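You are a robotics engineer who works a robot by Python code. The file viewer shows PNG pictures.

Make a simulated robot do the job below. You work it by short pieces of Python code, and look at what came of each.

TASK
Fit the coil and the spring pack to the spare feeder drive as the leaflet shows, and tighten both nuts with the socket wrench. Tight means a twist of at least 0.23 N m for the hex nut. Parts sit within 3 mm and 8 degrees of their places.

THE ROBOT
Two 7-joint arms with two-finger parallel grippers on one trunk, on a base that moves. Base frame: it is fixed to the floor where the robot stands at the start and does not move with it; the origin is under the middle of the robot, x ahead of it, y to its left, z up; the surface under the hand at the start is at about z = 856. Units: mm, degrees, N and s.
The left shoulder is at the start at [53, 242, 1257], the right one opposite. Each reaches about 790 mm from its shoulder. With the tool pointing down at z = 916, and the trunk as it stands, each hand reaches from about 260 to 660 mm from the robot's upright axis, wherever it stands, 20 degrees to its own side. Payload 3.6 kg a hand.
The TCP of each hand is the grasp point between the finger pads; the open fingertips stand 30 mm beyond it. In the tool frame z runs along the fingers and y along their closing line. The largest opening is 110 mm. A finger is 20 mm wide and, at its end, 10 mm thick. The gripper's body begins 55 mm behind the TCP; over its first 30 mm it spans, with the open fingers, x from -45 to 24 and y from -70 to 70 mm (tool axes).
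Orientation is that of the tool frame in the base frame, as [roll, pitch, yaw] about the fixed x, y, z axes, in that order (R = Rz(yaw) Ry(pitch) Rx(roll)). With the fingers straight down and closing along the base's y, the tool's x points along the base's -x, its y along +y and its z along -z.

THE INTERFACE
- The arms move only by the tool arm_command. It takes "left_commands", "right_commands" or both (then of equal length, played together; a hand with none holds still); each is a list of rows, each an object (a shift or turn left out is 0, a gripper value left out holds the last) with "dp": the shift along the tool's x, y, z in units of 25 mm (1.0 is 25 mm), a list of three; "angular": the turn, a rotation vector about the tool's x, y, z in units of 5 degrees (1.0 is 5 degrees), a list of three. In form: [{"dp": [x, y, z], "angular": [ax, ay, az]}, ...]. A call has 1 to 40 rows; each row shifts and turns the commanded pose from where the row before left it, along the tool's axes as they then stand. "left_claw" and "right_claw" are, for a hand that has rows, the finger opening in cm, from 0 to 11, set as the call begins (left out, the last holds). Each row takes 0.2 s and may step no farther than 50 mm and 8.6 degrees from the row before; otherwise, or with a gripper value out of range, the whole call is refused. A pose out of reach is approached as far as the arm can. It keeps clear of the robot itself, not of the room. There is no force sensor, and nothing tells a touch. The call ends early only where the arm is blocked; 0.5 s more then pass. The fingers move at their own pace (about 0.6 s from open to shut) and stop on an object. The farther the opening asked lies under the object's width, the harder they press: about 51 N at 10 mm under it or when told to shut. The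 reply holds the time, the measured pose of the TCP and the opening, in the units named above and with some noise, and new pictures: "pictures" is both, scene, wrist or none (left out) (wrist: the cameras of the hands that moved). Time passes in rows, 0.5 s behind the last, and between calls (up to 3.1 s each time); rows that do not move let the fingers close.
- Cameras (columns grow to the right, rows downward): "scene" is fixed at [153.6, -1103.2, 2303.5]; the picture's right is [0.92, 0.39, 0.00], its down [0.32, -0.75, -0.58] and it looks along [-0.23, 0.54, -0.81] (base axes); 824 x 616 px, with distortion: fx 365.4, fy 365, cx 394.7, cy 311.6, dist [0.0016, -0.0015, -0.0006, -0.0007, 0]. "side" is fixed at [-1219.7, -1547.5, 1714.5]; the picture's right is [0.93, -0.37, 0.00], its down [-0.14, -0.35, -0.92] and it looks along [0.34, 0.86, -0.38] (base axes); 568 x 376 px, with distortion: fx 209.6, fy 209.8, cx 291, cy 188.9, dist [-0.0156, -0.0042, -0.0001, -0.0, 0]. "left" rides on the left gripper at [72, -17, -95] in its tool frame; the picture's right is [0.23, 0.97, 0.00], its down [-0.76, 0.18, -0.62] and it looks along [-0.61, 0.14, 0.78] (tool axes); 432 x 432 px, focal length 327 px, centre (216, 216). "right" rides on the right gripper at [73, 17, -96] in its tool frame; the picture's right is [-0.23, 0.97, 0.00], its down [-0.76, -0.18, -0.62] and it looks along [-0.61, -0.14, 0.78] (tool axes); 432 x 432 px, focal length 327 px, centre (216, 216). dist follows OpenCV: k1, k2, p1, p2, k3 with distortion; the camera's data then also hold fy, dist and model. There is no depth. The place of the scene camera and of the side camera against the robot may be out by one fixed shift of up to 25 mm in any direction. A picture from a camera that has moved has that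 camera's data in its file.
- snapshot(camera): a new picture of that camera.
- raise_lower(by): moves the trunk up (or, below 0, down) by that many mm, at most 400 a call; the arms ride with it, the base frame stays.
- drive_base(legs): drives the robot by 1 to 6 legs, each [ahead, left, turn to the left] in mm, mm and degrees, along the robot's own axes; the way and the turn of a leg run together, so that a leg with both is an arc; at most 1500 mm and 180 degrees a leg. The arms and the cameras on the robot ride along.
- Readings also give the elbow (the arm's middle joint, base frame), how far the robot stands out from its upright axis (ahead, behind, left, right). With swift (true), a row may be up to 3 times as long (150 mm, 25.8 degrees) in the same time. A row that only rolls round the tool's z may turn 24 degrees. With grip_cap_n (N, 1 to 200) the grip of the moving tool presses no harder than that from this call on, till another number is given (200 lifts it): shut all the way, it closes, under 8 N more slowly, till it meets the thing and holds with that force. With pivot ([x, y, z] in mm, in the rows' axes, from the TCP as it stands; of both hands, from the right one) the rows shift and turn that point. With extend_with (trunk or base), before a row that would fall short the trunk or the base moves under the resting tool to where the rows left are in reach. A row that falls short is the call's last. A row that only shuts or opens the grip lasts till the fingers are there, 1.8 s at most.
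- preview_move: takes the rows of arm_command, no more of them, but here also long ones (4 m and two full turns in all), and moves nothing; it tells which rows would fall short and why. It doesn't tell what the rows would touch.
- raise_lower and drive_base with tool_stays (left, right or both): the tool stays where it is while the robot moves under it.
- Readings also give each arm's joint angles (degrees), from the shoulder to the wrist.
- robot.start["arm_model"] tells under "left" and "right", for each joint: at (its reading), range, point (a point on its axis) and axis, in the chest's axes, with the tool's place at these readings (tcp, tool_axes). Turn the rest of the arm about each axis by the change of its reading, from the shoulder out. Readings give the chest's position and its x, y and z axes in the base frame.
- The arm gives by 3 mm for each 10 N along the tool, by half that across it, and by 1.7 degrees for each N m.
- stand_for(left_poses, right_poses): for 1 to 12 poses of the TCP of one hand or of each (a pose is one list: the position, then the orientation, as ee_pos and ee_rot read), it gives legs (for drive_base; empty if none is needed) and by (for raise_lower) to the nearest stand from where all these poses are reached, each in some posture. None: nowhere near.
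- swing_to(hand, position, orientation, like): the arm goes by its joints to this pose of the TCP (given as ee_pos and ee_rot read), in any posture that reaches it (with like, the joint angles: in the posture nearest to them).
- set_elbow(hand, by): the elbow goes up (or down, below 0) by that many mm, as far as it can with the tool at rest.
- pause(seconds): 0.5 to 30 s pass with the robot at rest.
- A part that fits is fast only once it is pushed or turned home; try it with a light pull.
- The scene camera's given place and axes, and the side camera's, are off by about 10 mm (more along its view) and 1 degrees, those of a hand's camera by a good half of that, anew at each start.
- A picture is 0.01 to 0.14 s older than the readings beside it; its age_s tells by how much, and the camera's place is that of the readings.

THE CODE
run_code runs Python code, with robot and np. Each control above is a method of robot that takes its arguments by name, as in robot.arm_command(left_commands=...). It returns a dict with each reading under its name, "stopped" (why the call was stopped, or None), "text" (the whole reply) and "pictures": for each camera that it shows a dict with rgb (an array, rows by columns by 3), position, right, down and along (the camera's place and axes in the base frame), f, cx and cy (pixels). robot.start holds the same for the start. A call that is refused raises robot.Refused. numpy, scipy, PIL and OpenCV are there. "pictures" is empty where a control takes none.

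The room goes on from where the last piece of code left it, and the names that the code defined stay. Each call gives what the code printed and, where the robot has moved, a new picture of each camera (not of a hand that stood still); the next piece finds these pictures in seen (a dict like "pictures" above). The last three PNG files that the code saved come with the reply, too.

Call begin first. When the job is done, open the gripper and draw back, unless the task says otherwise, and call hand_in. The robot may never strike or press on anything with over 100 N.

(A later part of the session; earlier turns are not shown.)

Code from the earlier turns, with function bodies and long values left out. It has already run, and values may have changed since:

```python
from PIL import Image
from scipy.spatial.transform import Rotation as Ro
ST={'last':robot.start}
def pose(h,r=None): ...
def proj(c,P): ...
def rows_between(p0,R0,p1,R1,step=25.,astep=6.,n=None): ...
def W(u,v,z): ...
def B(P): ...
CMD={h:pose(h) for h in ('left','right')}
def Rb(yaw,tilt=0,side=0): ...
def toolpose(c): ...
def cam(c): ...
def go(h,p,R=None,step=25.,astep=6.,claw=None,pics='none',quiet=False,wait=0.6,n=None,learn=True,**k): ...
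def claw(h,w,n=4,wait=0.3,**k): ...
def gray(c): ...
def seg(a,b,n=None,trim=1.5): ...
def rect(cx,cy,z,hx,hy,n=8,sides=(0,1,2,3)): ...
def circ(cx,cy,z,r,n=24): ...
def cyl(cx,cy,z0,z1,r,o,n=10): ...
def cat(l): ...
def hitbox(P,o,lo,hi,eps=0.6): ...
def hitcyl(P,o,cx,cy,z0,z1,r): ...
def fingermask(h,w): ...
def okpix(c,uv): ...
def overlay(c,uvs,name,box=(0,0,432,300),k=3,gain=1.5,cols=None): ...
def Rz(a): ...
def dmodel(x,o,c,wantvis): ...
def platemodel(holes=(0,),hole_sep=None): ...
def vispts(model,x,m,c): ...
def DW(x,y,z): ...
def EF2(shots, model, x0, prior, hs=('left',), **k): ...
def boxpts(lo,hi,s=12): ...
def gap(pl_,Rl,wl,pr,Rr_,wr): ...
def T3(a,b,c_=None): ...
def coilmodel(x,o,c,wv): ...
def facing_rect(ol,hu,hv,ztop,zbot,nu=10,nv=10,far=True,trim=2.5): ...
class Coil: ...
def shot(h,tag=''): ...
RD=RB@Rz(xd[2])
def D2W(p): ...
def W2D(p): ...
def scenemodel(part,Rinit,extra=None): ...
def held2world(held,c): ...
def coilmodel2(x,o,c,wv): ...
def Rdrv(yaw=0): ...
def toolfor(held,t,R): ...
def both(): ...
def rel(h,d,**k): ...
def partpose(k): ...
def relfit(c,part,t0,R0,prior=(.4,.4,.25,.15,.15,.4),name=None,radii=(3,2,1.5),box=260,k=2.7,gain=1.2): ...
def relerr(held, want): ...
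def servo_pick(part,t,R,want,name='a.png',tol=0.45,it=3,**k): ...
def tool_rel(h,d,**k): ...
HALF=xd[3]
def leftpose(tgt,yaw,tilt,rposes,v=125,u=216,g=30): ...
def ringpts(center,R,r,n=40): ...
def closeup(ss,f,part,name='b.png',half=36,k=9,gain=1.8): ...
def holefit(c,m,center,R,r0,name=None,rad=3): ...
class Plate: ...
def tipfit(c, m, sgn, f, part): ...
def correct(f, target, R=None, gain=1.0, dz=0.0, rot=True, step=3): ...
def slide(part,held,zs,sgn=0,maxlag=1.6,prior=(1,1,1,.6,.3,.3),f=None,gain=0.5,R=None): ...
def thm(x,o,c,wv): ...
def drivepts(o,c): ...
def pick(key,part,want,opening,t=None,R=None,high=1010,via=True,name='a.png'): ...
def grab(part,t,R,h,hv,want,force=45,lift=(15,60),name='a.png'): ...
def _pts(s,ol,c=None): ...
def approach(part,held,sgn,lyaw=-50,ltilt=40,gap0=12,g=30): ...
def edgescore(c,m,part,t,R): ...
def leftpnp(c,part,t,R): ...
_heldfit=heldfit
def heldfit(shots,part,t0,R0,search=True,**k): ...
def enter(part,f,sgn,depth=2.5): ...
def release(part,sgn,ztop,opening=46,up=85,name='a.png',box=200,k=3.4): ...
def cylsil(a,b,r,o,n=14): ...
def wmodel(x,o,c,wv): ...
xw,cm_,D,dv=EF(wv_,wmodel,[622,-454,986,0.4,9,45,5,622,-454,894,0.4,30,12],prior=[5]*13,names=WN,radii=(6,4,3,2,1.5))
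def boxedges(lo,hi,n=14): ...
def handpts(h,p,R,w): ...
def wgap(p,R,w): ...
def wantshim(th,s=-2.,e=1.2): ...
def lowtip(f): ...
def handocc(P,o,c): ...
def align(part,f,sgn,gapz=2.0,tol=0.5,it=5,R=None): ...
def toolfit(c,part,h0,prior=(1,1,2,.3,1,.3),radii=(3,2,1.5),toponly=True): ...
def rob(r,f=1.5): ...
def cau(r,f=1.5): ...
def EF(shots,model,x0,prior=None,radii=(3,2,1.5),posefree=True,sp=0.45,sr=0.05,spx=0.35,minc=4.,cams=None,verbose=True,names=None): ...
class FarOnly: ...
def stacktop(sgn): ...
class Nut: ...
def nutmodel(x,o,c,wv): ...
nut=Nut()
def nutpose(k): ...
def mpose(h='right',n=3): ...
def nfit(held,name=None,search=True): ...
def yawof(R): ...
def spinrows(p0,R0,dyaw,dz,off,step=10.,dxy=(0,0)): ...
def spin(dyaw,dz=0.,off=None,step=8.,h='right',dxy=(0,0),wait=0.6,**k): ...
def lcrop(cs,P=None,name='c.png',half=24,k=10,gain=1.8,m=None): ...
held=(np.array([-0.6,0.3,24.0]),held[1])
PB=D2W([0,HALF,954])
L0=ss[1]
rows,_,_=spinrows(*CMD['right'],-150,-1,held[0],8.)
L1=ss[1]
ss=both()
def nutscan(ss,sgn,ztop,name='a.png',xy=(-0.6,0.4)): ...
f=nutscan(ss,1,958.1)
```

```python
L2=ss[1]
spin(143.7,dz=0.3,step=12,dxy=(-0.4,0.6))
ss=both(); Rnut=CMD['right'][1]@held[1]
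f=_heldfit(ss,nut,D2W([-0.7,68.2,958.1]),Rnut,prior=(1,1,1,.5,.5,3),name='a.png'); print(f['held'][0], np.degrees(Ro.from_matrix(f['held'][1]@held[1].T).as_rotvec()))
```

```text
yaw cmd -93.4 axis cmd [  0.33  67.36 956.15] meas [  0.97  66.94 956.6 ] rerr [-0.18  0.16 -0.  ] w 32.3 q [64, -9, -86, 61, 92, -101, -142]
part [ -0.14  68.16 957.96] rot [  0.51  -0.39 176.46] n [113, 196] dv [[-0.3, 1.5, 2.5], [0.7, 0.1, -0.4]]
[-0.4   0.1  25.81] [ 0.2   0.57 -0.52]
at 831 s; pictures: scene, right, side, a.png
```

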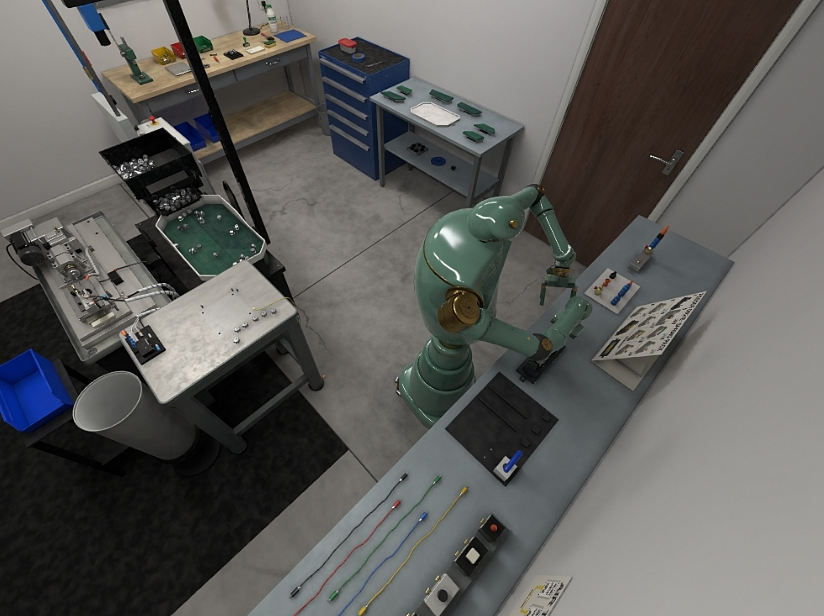

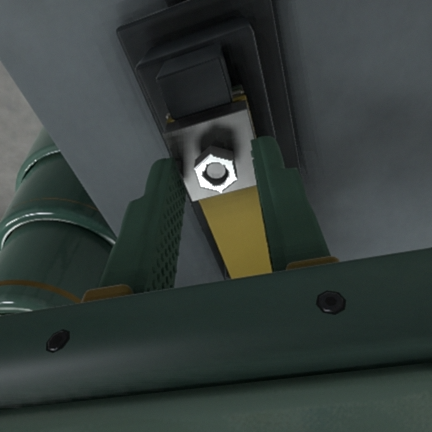

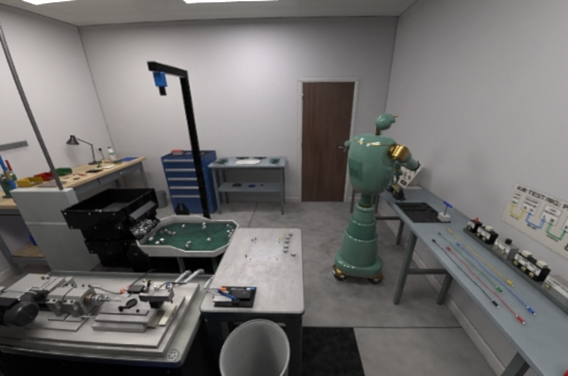

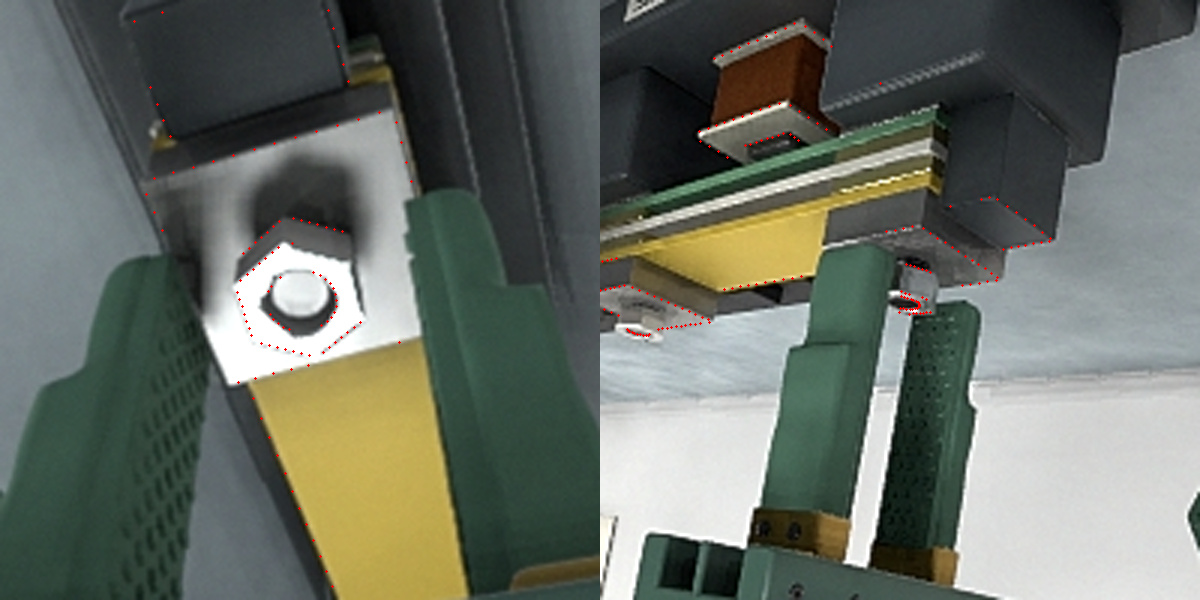

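```python
claw('right',0,n=7,grip_cap_n=30)
for i in range(3):
    spin(-100,dz=-100/240.)
    if not ST['ok']: break
claw('right',32,n=4,grip_cap_n=200)
spin(180,dz=0.,step=14)
ss=both(); Rnut=CMD['right'][1]@held[1]
f=_heldfit(ss,nut,D2W([-0.7,68.2,956.9]),Rnut,prior=(1,1,1,.5,.5,3),name='a.png'); print(f['held'][0], np.degrees(Ro.from_matrix(f['held'][1]@held[1].T).as_rotvec()))
lcrop([L0,L2,ss[1]],P=PB)
```

```text
right width 16.0 None
yaw cmd 166.6 axis cmd [  0.33  67.36 955.74] meas [ -0.74  68.61 956.4 ] rerr [0.41 0.12 0.2 ] w 16.0 q [65, -9, -88, 61, 94, -99, -42]
yaw cmd 66.6 axis cmd [  0.33  67.36 955.32] meas [  0.14  69.98 956.9 ] rerr [ 0.54 -0.09 -0.3 ] w 16.0 q [67, -9, -90, 61, 96, -97, 58]
yaw cmd -33.4 axis cmd [  0.33  67.36 954.9 ] meas [  1.95  67.   956.5 ] rerr [ 0.24 -0.25 -0.11] w 16.0 q [70, -9, -95, 61, 99, -93, 157]
right width 32.2 None
yaw cmd 146.6 axis cmd [  0.33  67.36 954.9 ] meas [  0.78  68.33 957.6 ] rerr [-0.32  0.19  0.19] w 32.2 q [66, -9, -89, 61, 95, -99, -22]
part [ -0.23  68.48 956.84] rot [ 0.71 -0.24 55.66] n [119, 244] dv [[-0.5, -1.6, 2.2], [1.0, 0.3, -0.3]]
[-2.48 -0.94 27.03] [ 0.83 -0.53  0.39]
at 850 s; pictures: scene, right, side, a.png, c.png
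```

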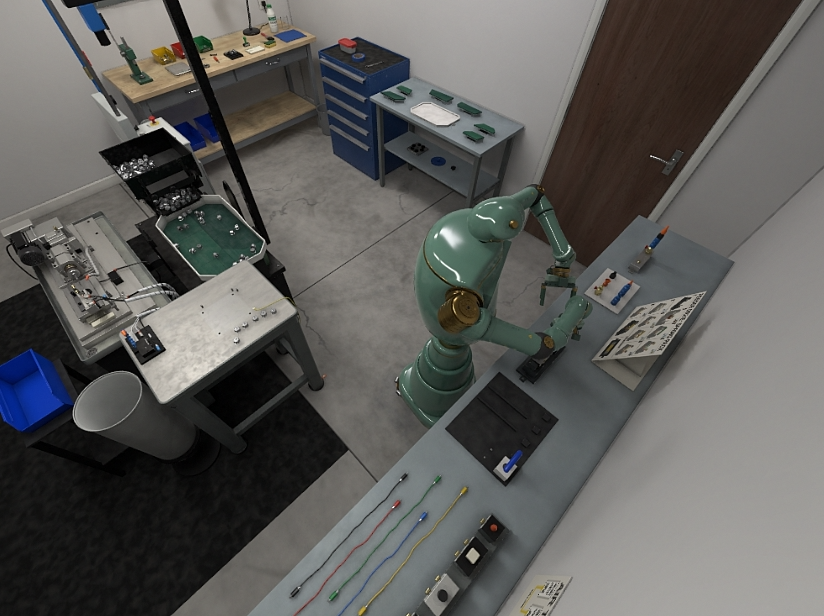

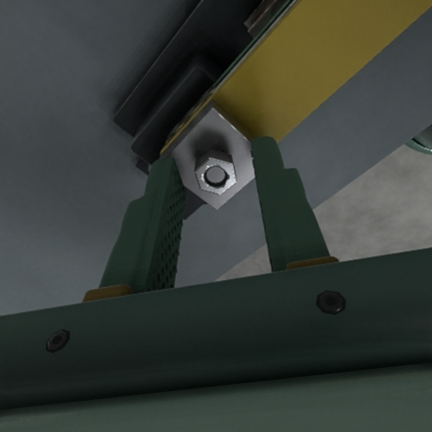

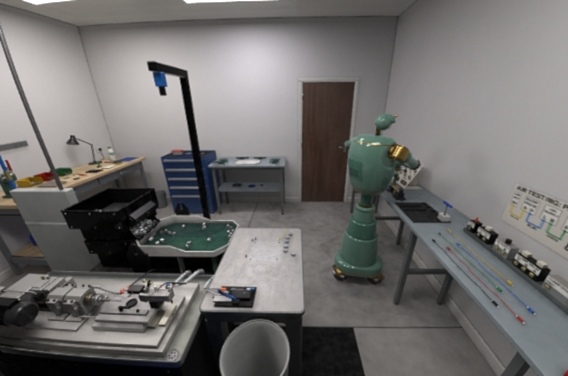

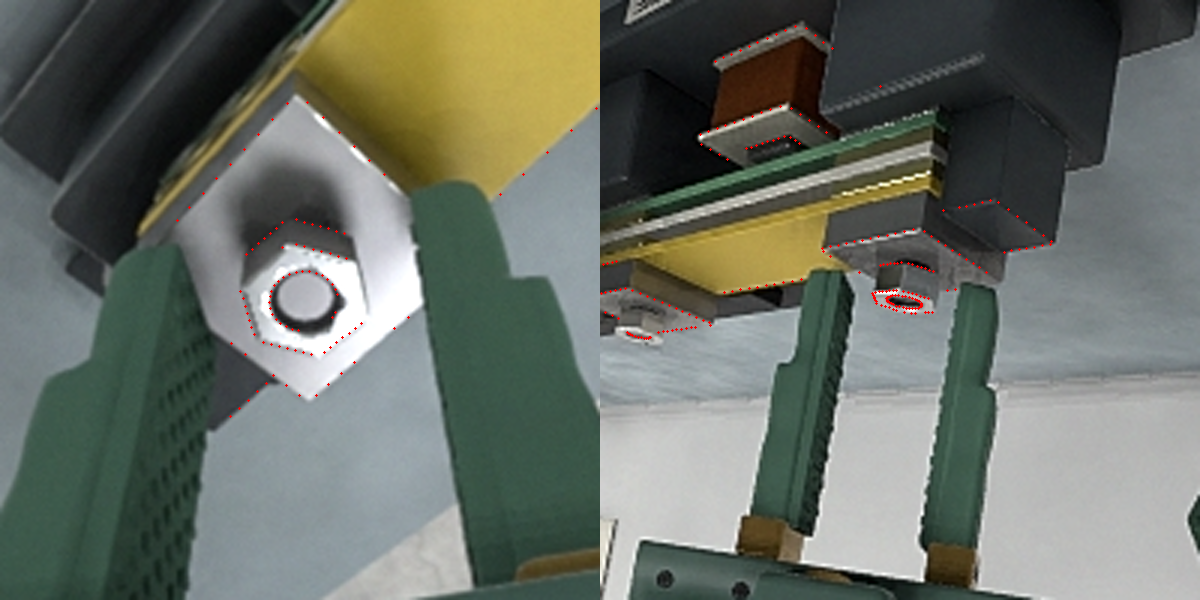

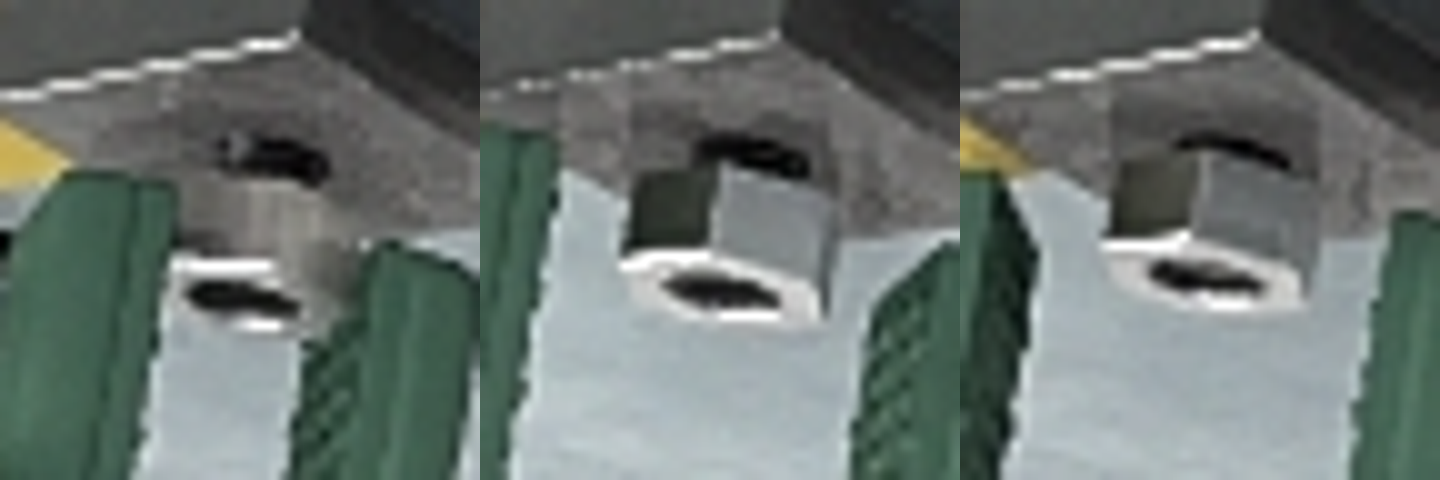

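```python
L3=ss[1]
spin(120,dz=-1.2,step=14)
claw('right',0,n=7,grip_cap_n=30)
for i in range(3):
    spin(-100,dz=-100/240.)
    if not ST['ok']: break
claw('right',32,n=4,grip_cap_n=200)
rel('right',[0,0,14],step=5,quiet=True)
spin(123.4,dz=25,step=14)
ss=both()
fB=_heldfit(ss,nut,D2W([-0.5,68.2,955.6]),RD@Rz(55.7),prior=(1,1,1,.5,.5,3),name='a.png')
lcrop([L2,L3,ss[1]],P=PB)
```

```text
yaw cmd -93.4 axis cmd [  0.33  67.36 953.7 ] meas [  1.31  67.39 955.5 ] rerr [ 0.04 -0.28 -0.  ] w 32.2 q [64, -9, -87, 61, 92, -100, -142]
right width 16.2 None
yaw cmd 166.6 axis cmd [  0.33  67.36 953.29] meas [  0.74  67.18 955.19] rerr [-0.04 -0.17  0.2 ] w 16.2 q [65, -9, -88, 61, 93, -99, -42]
yaw cmd 66.6 axis cmd [  0.33  67.36 952.87] meas [  0.89  69.22 955.  ] rerr [0.34 0.13 0.2 ] w 16.2 q [66, -9, -91, 60, 96, -97, 57]
yaw cmd -33.4 axis cmd [  0.33  67.36 952.45] meas [  1.5  68.8 955.4] rerr [ 0.32 -0.19  0.39] w 16.2 q [69, -9, -95, 61, 98, -93, 156]
right width 32.2 None
Traceback (most recent call last):
  File "code115", line 9, in <module>
    spin(123.4,dz=25,step=14)
    ~~~~^^^^^^^^^^^^^^^^^^^^^
  File "code100", line 11, in spin
    r=upd(robot.arm_command(pictures='none',**{h+'_commands':rows[:40]},**k)); rows=rows[40:]
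          ~~~~~~~~~~~~~~~~~^^^^^^^^^^^^^^^^^^^^^^^^^^^^^^^^^^^^^^^^^^^^^^^^^
Refused: row 1 steps farther than a row can; nothing moved
at 869 s; pictures: scene, right, side
```

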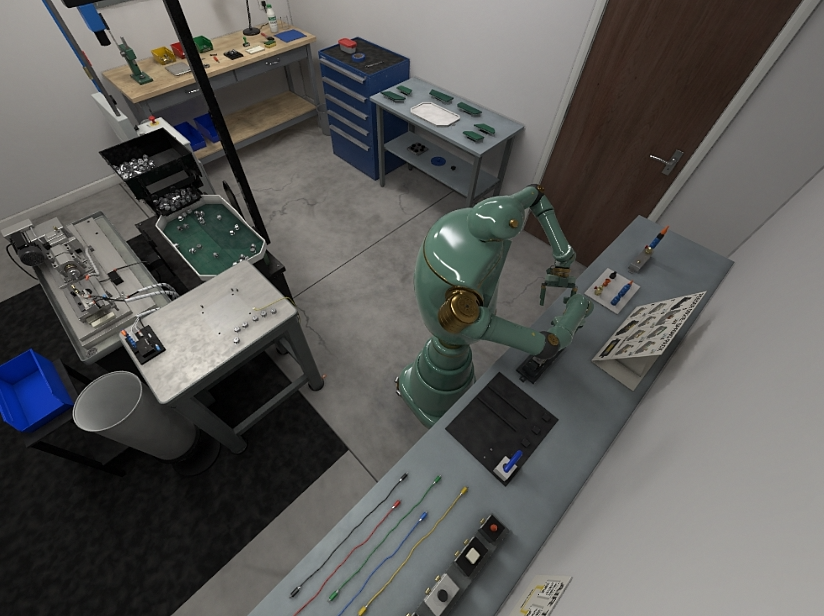

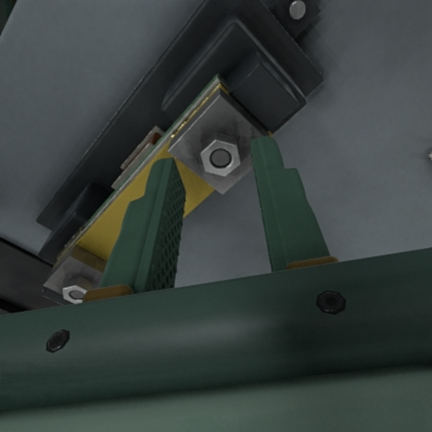

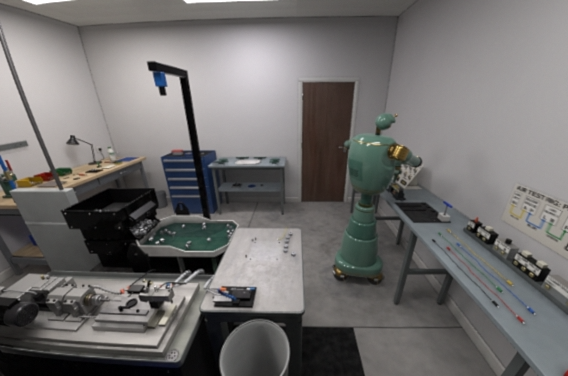

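```python
spin(123.4,dz=25,step=8)
ss=both()
fB=_heldfit(ss,nut,D2W([-0.5,68.2,955.6]),RD@Rz(55.7),prior=(1,1,1,.5,.5,3),name='a.png')
lcrop([L2,L3,ss[1]],P=PB)
print(xw)
```

```text
yaw cmd 90.0 axis cmd [  0.33  67.36 991.45] meas [  0.05  67.08 994.9 ] rerr [-0.    0.15  0.2 ] w 32.2 q [70, -8, -88, 65, 100, -104, 39]
part [ -0.17  68.17 955.54] rot [ 0.31 -0.01 56.93] n [143, 255] dv [[0.1, 0.5, -0.7], [0.3, -0.4, -0.1]]
[ 620.48 -455.03  987.53    0.63    8.79   45.92    4.95  620.41 -454.89  898.05    0.32   30.22   13.14]
at 873 s; pictures: scene, right, side, a.png, c.png
```

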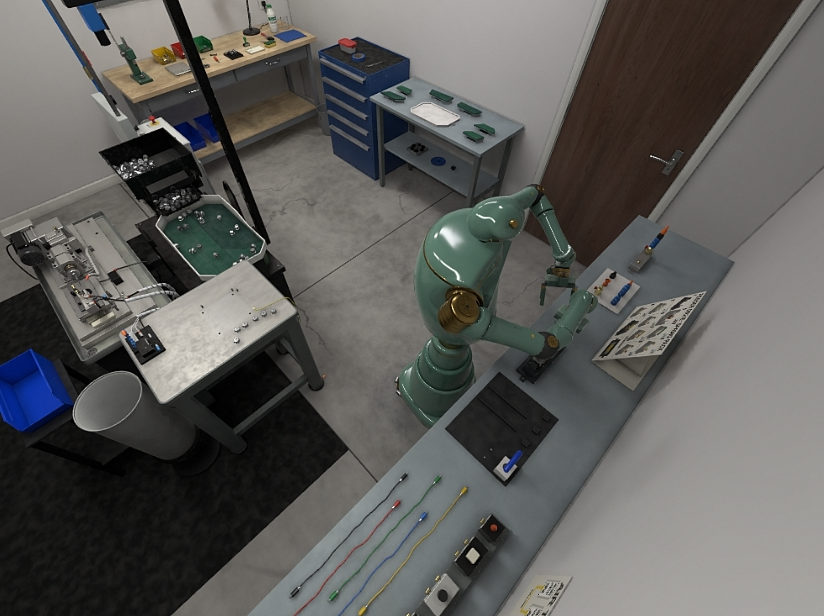

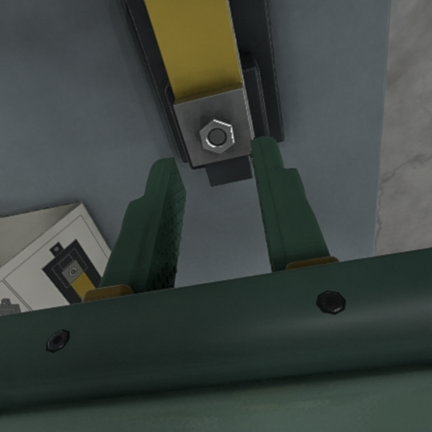

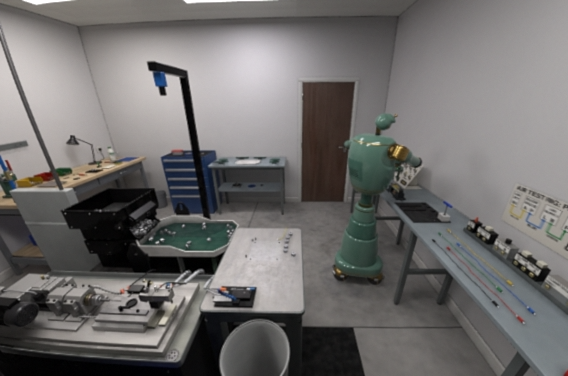

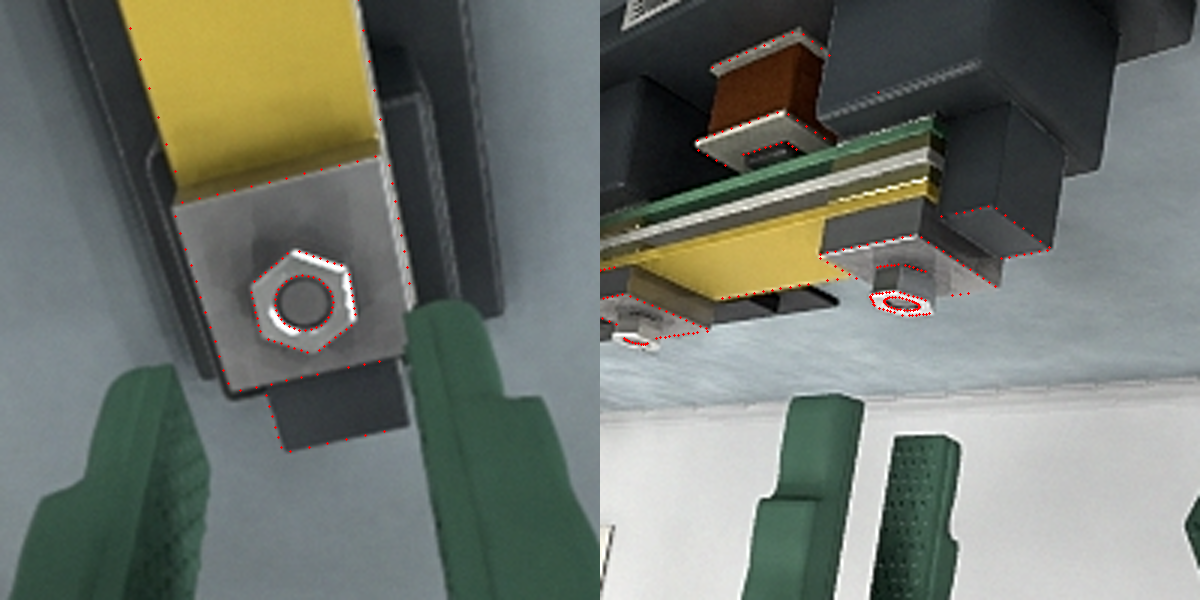

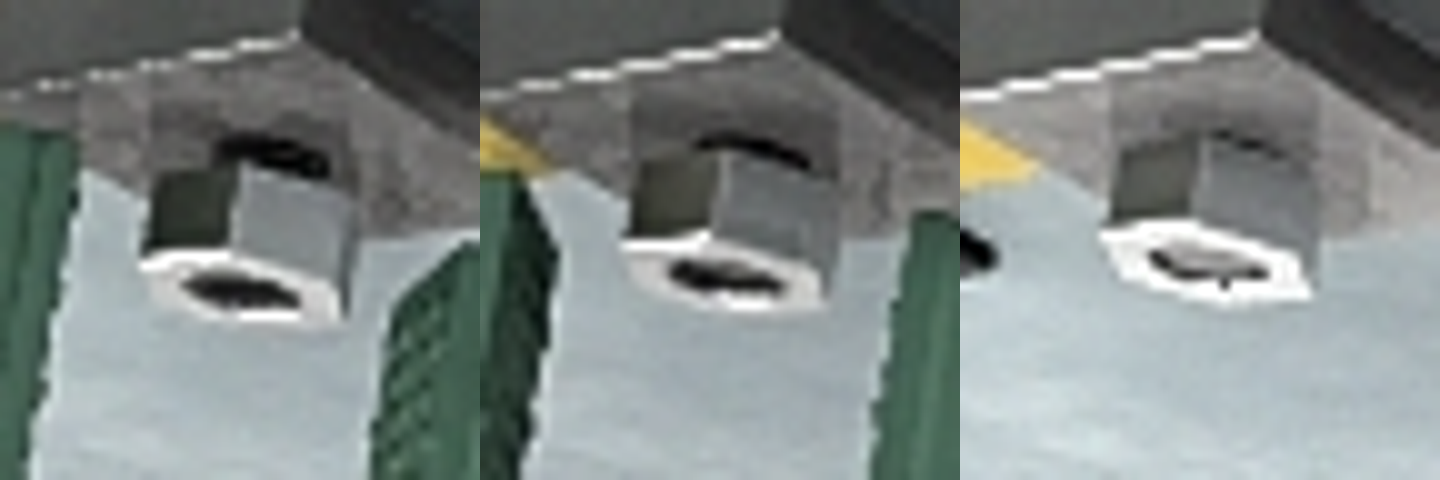

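```python
print([j['range'] for j in robot.start['arm_model']['right']['joints']] if 'joints' in robot.start['arm_model']['right'] else robot.start['arm_model']['right'])
def prevpath(h,pts,**k):
    p0,R0=pose(h); rows=[]
    for p,R in pts:
        rows+=rows_between(p0,R0,p,R,step=k.get('step',60),astep=k.get('astep',30)); p0,R0=p,R
    r=robot.preview_move(**{h+'_commands':rows[:40]}); print(len(rows),r['text']); return r
for z in (1080,1110):
    pb=D2W([0,HALF,z]); pa=D2W([0,-HALF,z])
    prevpath('right',[(pb,Rb(90)),(pb,Rb(180)),(pb,Rb(270)),(pb,Rb(180)),(pb,Rb(90)),(pb,Rb(-20))])
    prevpath('right',[(pa,Rb(90)),(pa,Rb(180)),(pa,Rb(280)),(pa,Rb(180)),(pa,Rb(90)),(pa,Rb(-10))])
prevpath('right',[(D2W([0,-HALF,1120]),Rb(90)),(W(570,-200,1120),Rb(90)),(W(620,-455,1120),Rb(90)),(W(620,-455,987),Rb(90))])
print(ST['last']['text'])
```

```text
{'at': [26.57, 142.84, -14.38, 128.06, 163.78, -86.97, 38.46], 'range': [[-66.0, 170.0], [-23.0, 147.0], [-147.0, 147.0], [2.0, 144.0], [-164.0, 164.0], [-164.0, 164.0], [-172.0, 172.0]], 'point': [[19.5, -173.5, 0.3], [19.5, -241.5, 0.3], [-13.9, -298.0, 67.0], [-64.6, -435.7, 231.4], [32.0, -433.1, 234.4], [219.0, -390.7, 194.5], [224.0, -390.7, 139.7]], 'axis': [[0.0, -1.0, 0.0002], [-0.8942, -0.0001, -0.4477], [-0.3568, -0.6038, 0.7128], [-0.0398, 0.7721, 0.6342], [0.9548, 0.2165, -0.2036], [0.5819, -0.6782, -0.4487], [0.0912, -0.0003, -0.9958]], 'slides': [False, False, False, False, False, False, False], 'tcp': [236.3, -390.8, 5.3], 'tool_axes': [[-0.9958, 0.0001, -0.0912], [0.0001, 1.0, -0.0003], [0.0912, -0.0003, -0.9958]]}
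18 every row is in reach
21 every row is in reach
18 every row is in reach
21 every row is in reach
15 every row is in reach
time_s: 873.1
left_ee_pos: [409.3, 45.4, 1035.8]
left_ee_rot: [-179.9, 45.0, 107.1]
left_grip_width: 109.9
left_joint angles: [51.8, 72.3, -80.8, 116.0, 110.1, -37.5, -39.8]
left_elbow: [168.6, 346.3, 1284.4]
right_ee_pos: [460.1, -85.9, 1018.9]
right_ee_rot: [179.9, -0.6, -112.8]
right_grip_width: 32.2
right_joint angles: [69.5, -8.0, -87.5, 65.1, 100.2, -104.3, 39.1]
right_elbow: [353.5, -351.0, 1244.9]
trunk travel left (down, up): [-473.0, 290.0]
robot x, y, heading: [39.7, -182.1, 0.1]
stands out: [483.0, 317.0, 599.0, 302.0]
chest position: [54.3, -179.3, 1359.7]
chest axes: [[0.9993, -0.0019, -0.0376], [0.0018, 1.0, -0.0002], [0.0376, 0.0002, 0.9993]]
at 873 s; pictures: scene, side
```

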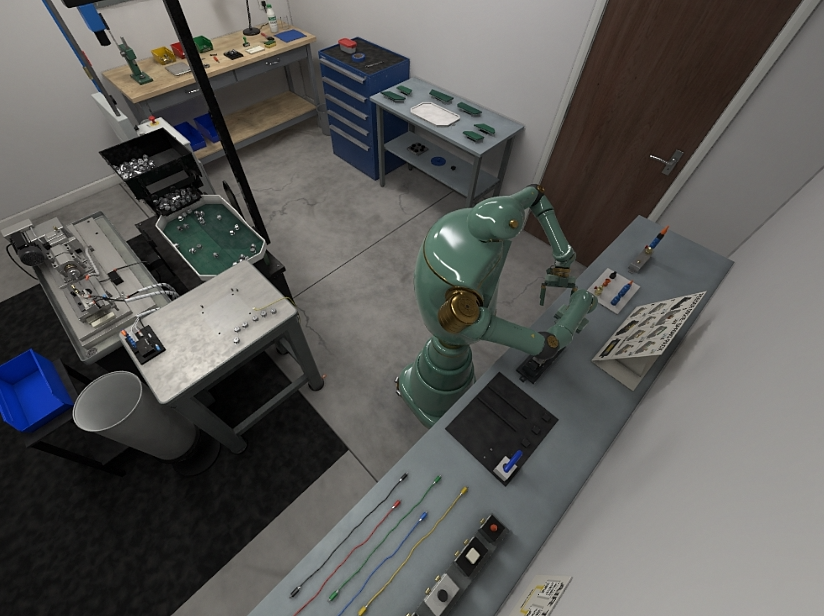

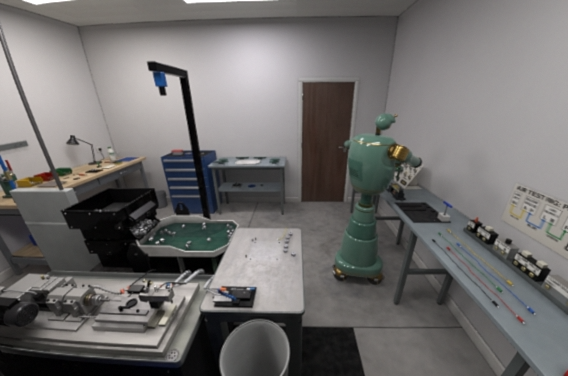

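```python
Rw0=Rb(90+xw[3])
go('right',D2W([0,-HALF,1070]),Rw0,step=25,claw=4.5,wait=0,quiet=True)
go('right',W(570,-220,1070),Rw0,step=25,wait=0,quiet=True)
go('right',W(xw[0],xw[1],1070),Rw0,step=25)
cw1=shot('right')
go('right',W(xw[0],xw[1],1035),Rw0,step=15)
cw2=shot('right')
x_,cm_,D_,dv_=EF([cw1,cw2],wmodel,xw,prior=[1,1,1,1,.2,.5,.2,1,1,1,1,.3,.3],names='u v z yaw rh hl rs hu hv hz hyaw hw hr'.split()); print(dv_.round(2))
ims=[overlay(c,[proj(m,wmodel(x_,m['position'],c,True)[0][d[0]])],None,box=(86,0,346,260),k=3,gain=1.3) for c,m,d in zip([cw1,cw2],cm_,D_)]
Image.fromarray(np.hstack(ims)).save('a.png')
```

```text
right B [ 622.83 -454.58 1072.7 ] err [2.35 0.45 2.7 ] rerr [ 0.3   0.   -0.03] w 45.0 q [61, 85, -74, 105, 110, -90, -21]
right B [ 620.29 -455.   1037.  ] err [-0.19  0.03  2.  ] rerr [ 0.3   0.   -0.03] w 45.0 q [57, 83, -76, 102, 106, -84, -23]
n [49, 53] med px 0.149
u=620.44(0.31)  v=-455.03(1.00)  z=988.71(0.93)  yaw=0.80(0.08)  rh=9.35(0.06)  hl=45.92(0.50)  rs=4.95(0.20)  hu=621.25(0.32)  hv=-454.12(0.40)  hz=898.47(0.88)  hyaw=0.29(0.22)  hw=30.26(0.13)  hr=14.03(0.12)
[[-0.03  0.02 -0.46  0.02  0.05 -0.01]
 [-0.18 -0.1   0.14 -0.02 -0.04  0.01]]
at 882 s; pictures: scene, right, side, a.png
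```

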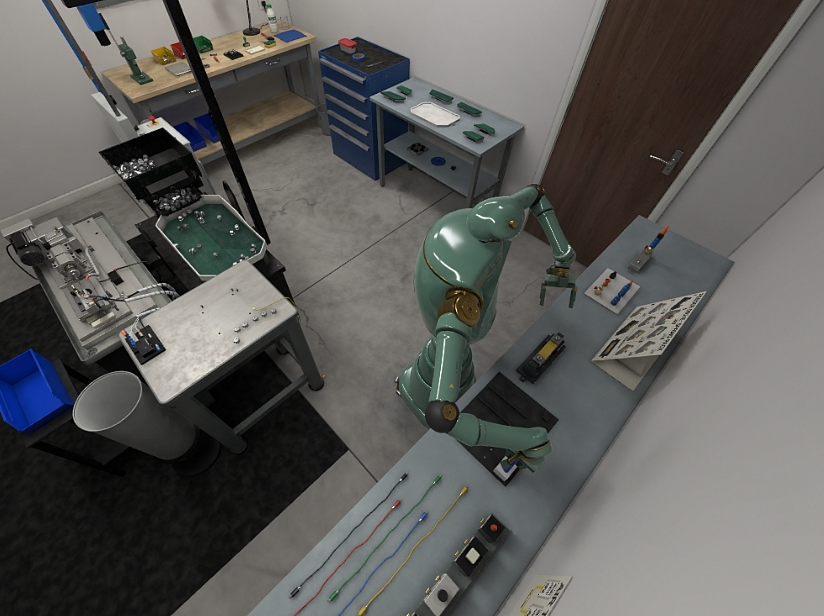

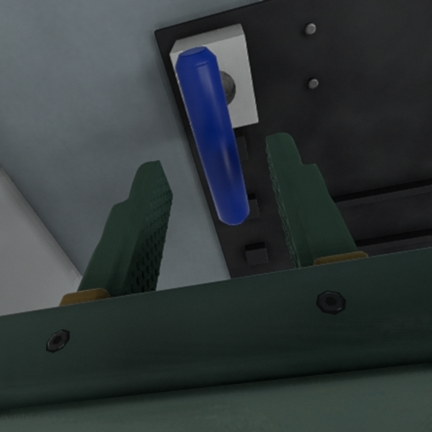

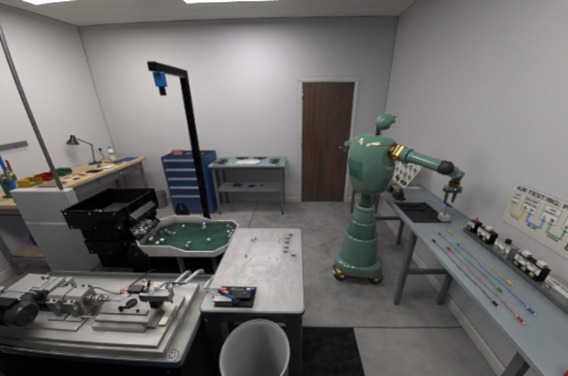

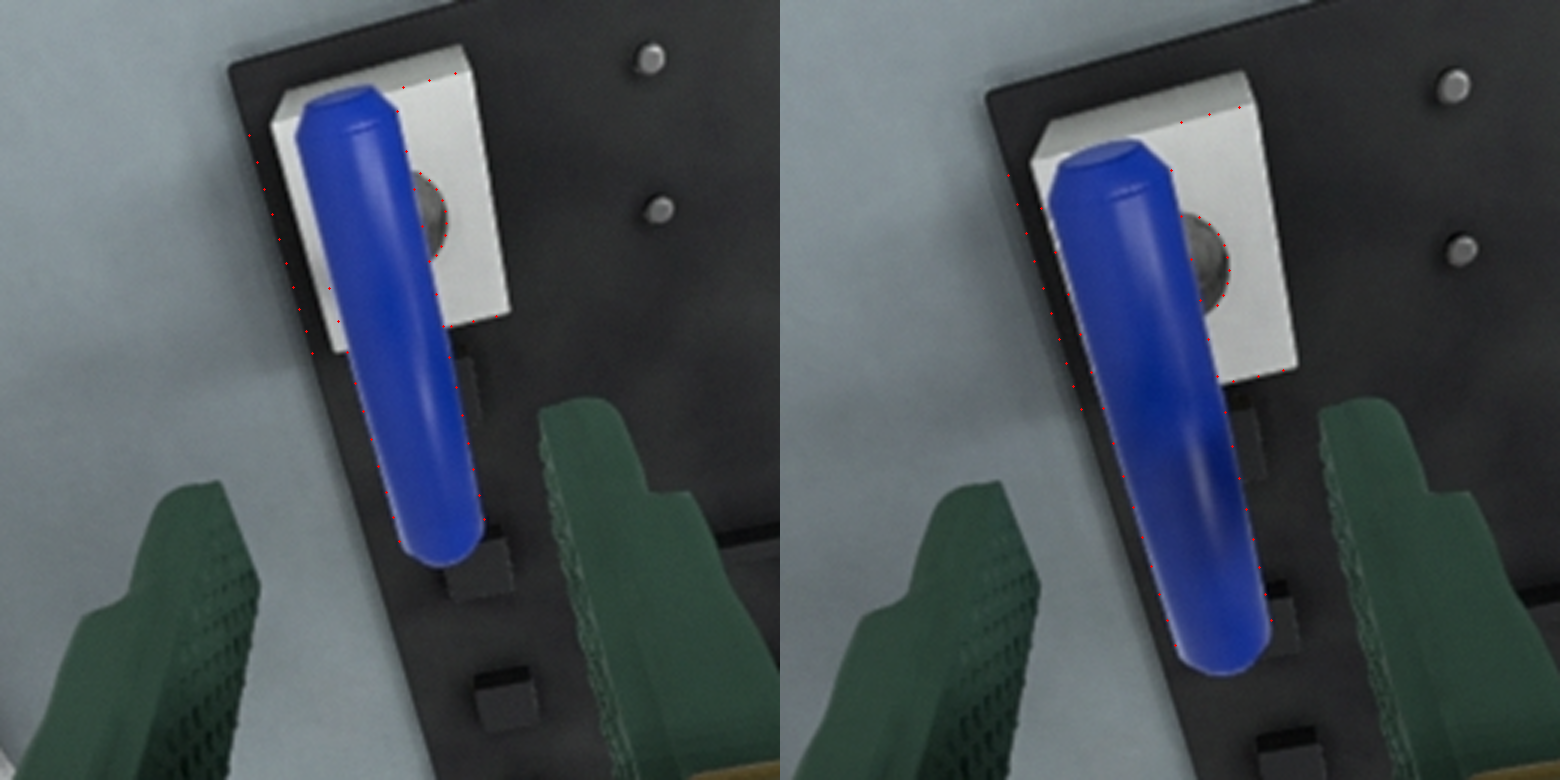

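```python
go('right',W(xw[0],xw[1],1000),Rw0,step=10)
go('right',W(xw[0],xw[1],987),Rw0,step=5,learn=False)
cw3=shot('right'); print(B(toolpose(cw3)[0]))
claw('right',0,n=8,grip_cap_n=200)
cw4=shot('right'); WG=dict(cmd=(CMD['right'][0].copy(),CMD['right'][1].copy()),meas=pose('right'),shot=cw4,shot_open=cw3); print(B(WG['meas'][0]),B(WG['cmd'][0]),yawof(WG['meas'][1]))
Image.fromarray(np.hstack([cw3['rgb'],cw4['rgb']])).resize((1728,864),Image.LANCZOS).save('a.png')
```

```text
right B [ 620.13 -455.4  1004.4 ] err [-0.35 -0.37  4.4 ] rerr [ 0.3   0.   -0.03] w 45.0 q [54, 81, -78, 99, 102, -78, -26]
right B [ 621.79 -455.45  990.9 ] err [ 1.31 -0.43  3.9 ] rerr [ 0.3   0.   -0.03] w 45.0 q [53, 79, -78, 98, 100, -76, -26]
[ 622.32 -455.17  989.86]
right width 17.6 None
[ 621.82 -455.01  990.1 ] [ 620.48 -455.03  987.  ] 90.60004902222974
at 888 s; pictures: scene, right, side, a.png
```

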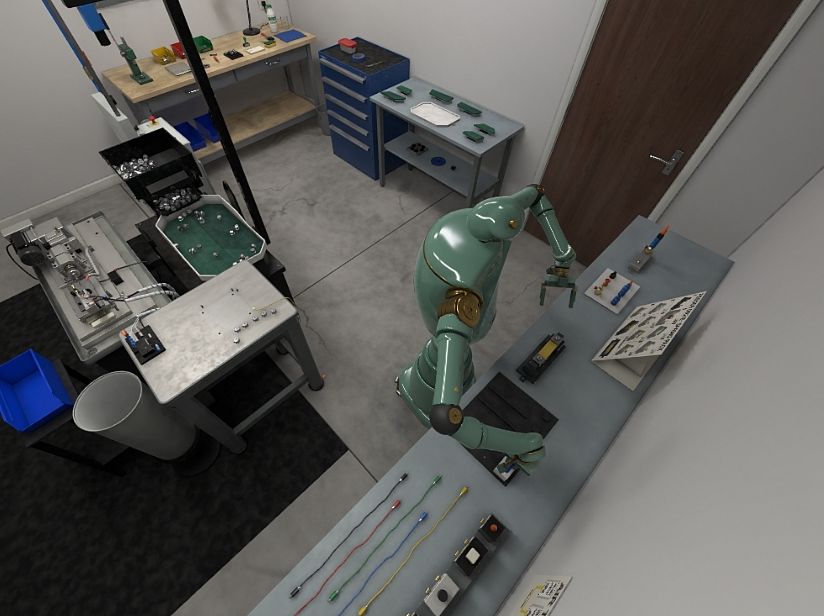

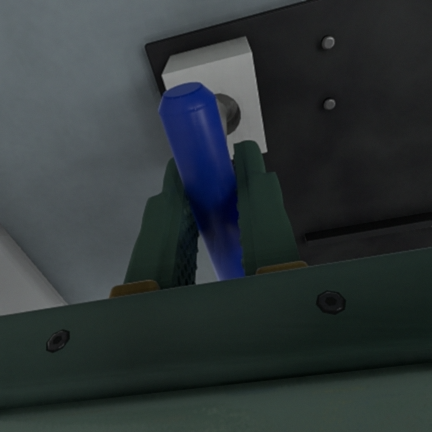

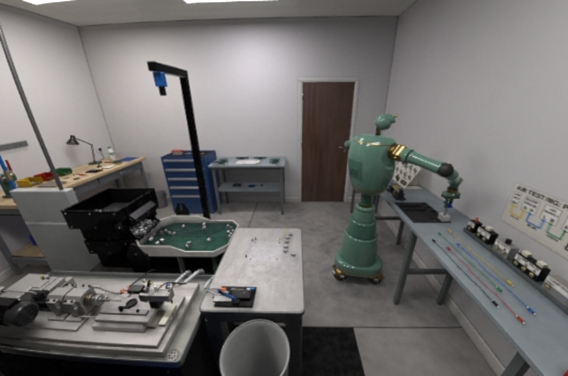

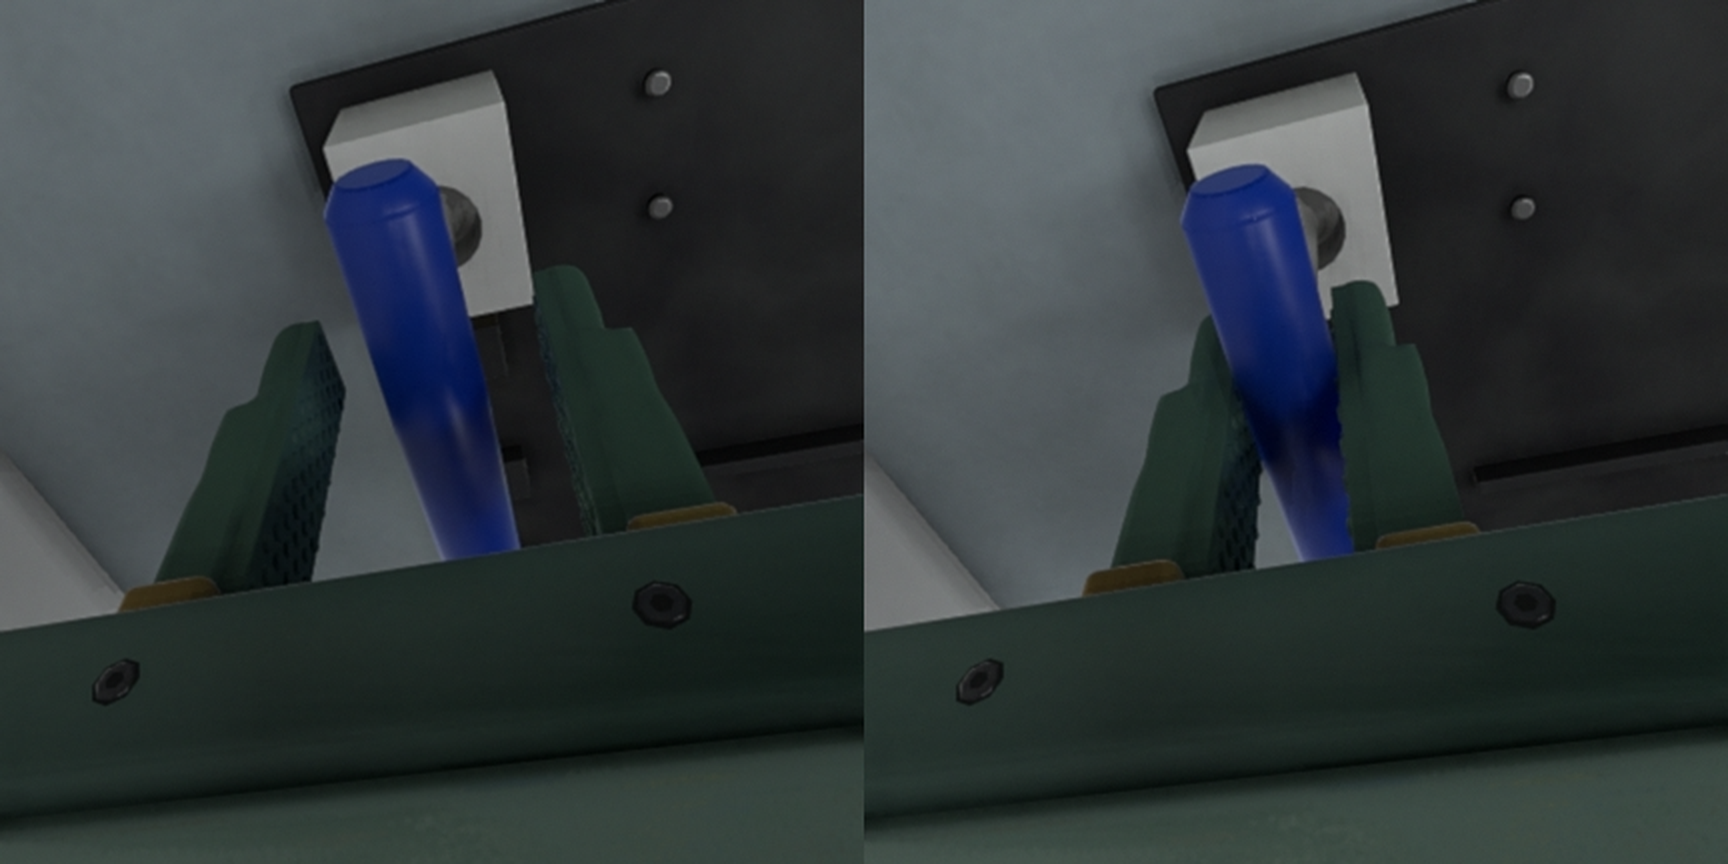

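```python
WL=[]
for z in (997,1012,1027,1042,1062):
    go('right',W(xw[0]-0.3,xw[1],z),Rw0,step=4,learn=False)
    WL.append((z,shot('right'),pose('right')))
    if not ST['ok']: break
Image.fromarray(np.hstack([w[1]['rgb'][20:200,140:300] for w in WL])).resize((160*5*2,360),Image.LANCZOS).save('a.png')
```

```text
right B [ 621.35 -454.66  999.4 ] err [1.17 0.36 2.4 ] rerr [ 0.2   0.1  -0.03] w 17.6 q [54, 80, -77, 99, 102, -78, -26]
right B [ 621.55 -454.9  1015.  ] err [1.37 0.13 3.  ] rerr [-0.2   0.1  -0.03] w 17.6 q [55, 81, -76, 100, 103, -81, -24]
right B [ 623.26 -454.07 1031.3 ] err [3.08 0.96 4.3 ] rerr [ 0.3   0.2  -0.03] w 17.6 q [56, 82, -76, 102, 105, -83, -24]
right B [ 621.07 -454.78 1044.8 ] err [0.89 0.25 2.8 ] rerr [ 0.2   0.2  -0.03] w 17.6 q [57, 83, -74, 103, 107, -86, -22]
right B [ 622.53 -455.14 1064.8 ] err [ 2.35 -0.11  2.8 ] rerr [ 0.2   0.2  -0.03] w 17.6 q [59, 84, -73, 104, 109, -89, -21]
at 898 s; pictures: scene, right, side, a.png
```

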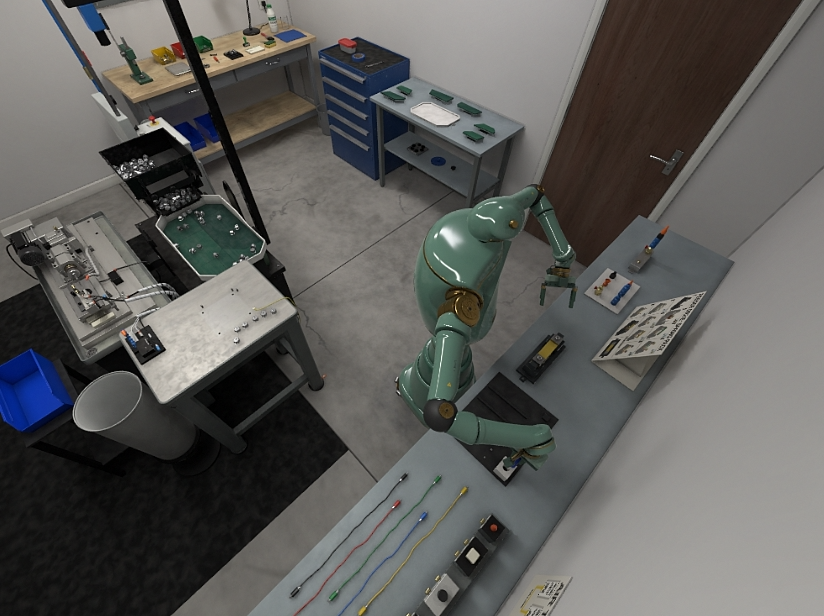

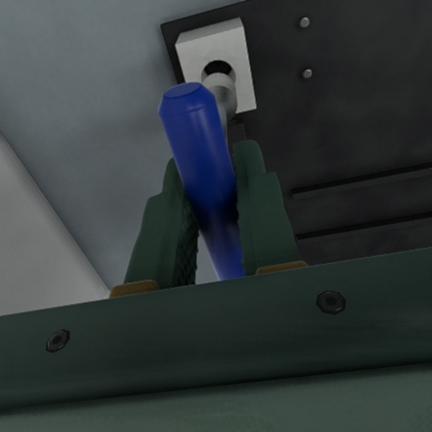

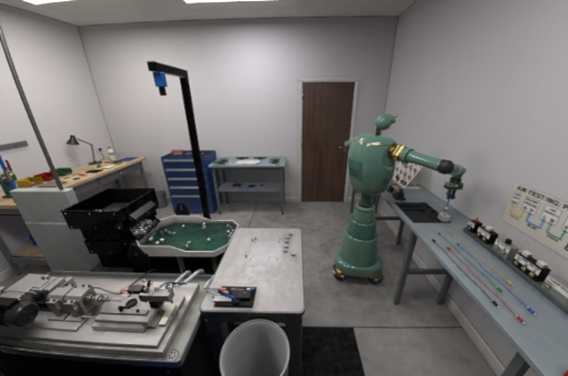

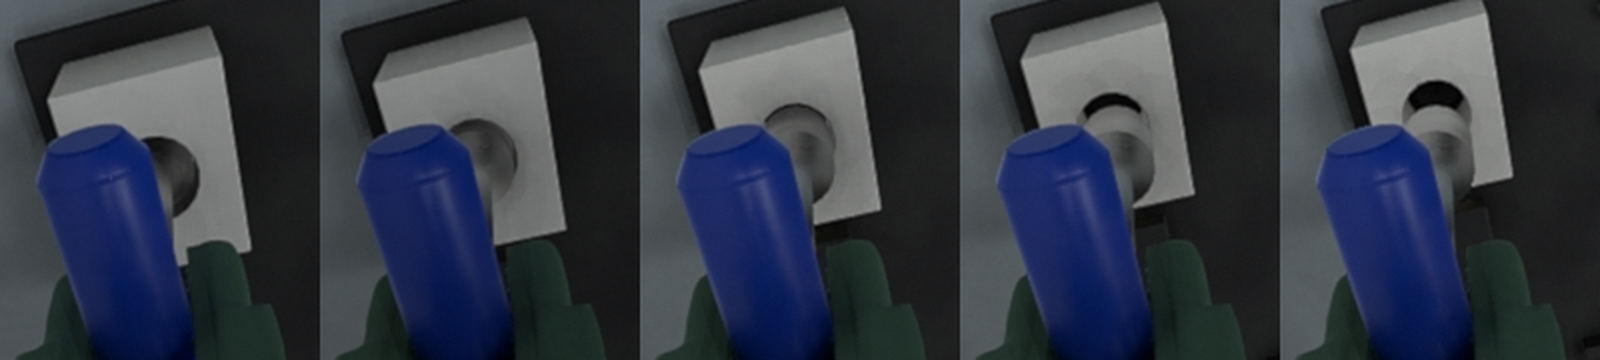

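```python
go('right',W(xw[0],xw[1],1130),Rw0,step=18,wait=0,quiet=True)
go('right',W(570,-220,1135),Rw0,step=20,wait=0,quiet=True)
go('right',D2W([0,-HALF+20,1135]),Rw0,step=20)
ss=both(); print('left cam',B(cam(ss[1])['position']),B(cam(ss[1])['along']))
Image.fromarray(np.hstack([ss[0]['rgb'],ss[1]['rgb']])).resize((1728,864),Image.LANCZOS).save('a.png')
```

```text
right B [ 458.36  -14.13 1138.6 ] err [ 0.79 -0.22  3.6 ] rerr [ 0.2   0.2  -0.03] w 17.6 q [84, 16, -86, 104, 120, -114, 58]
left cam [ 259.92  290.23 1051.02] [ 0.74 -0.66 -0.13]
at 905 s; pictures: scene, right, side, a.png
```

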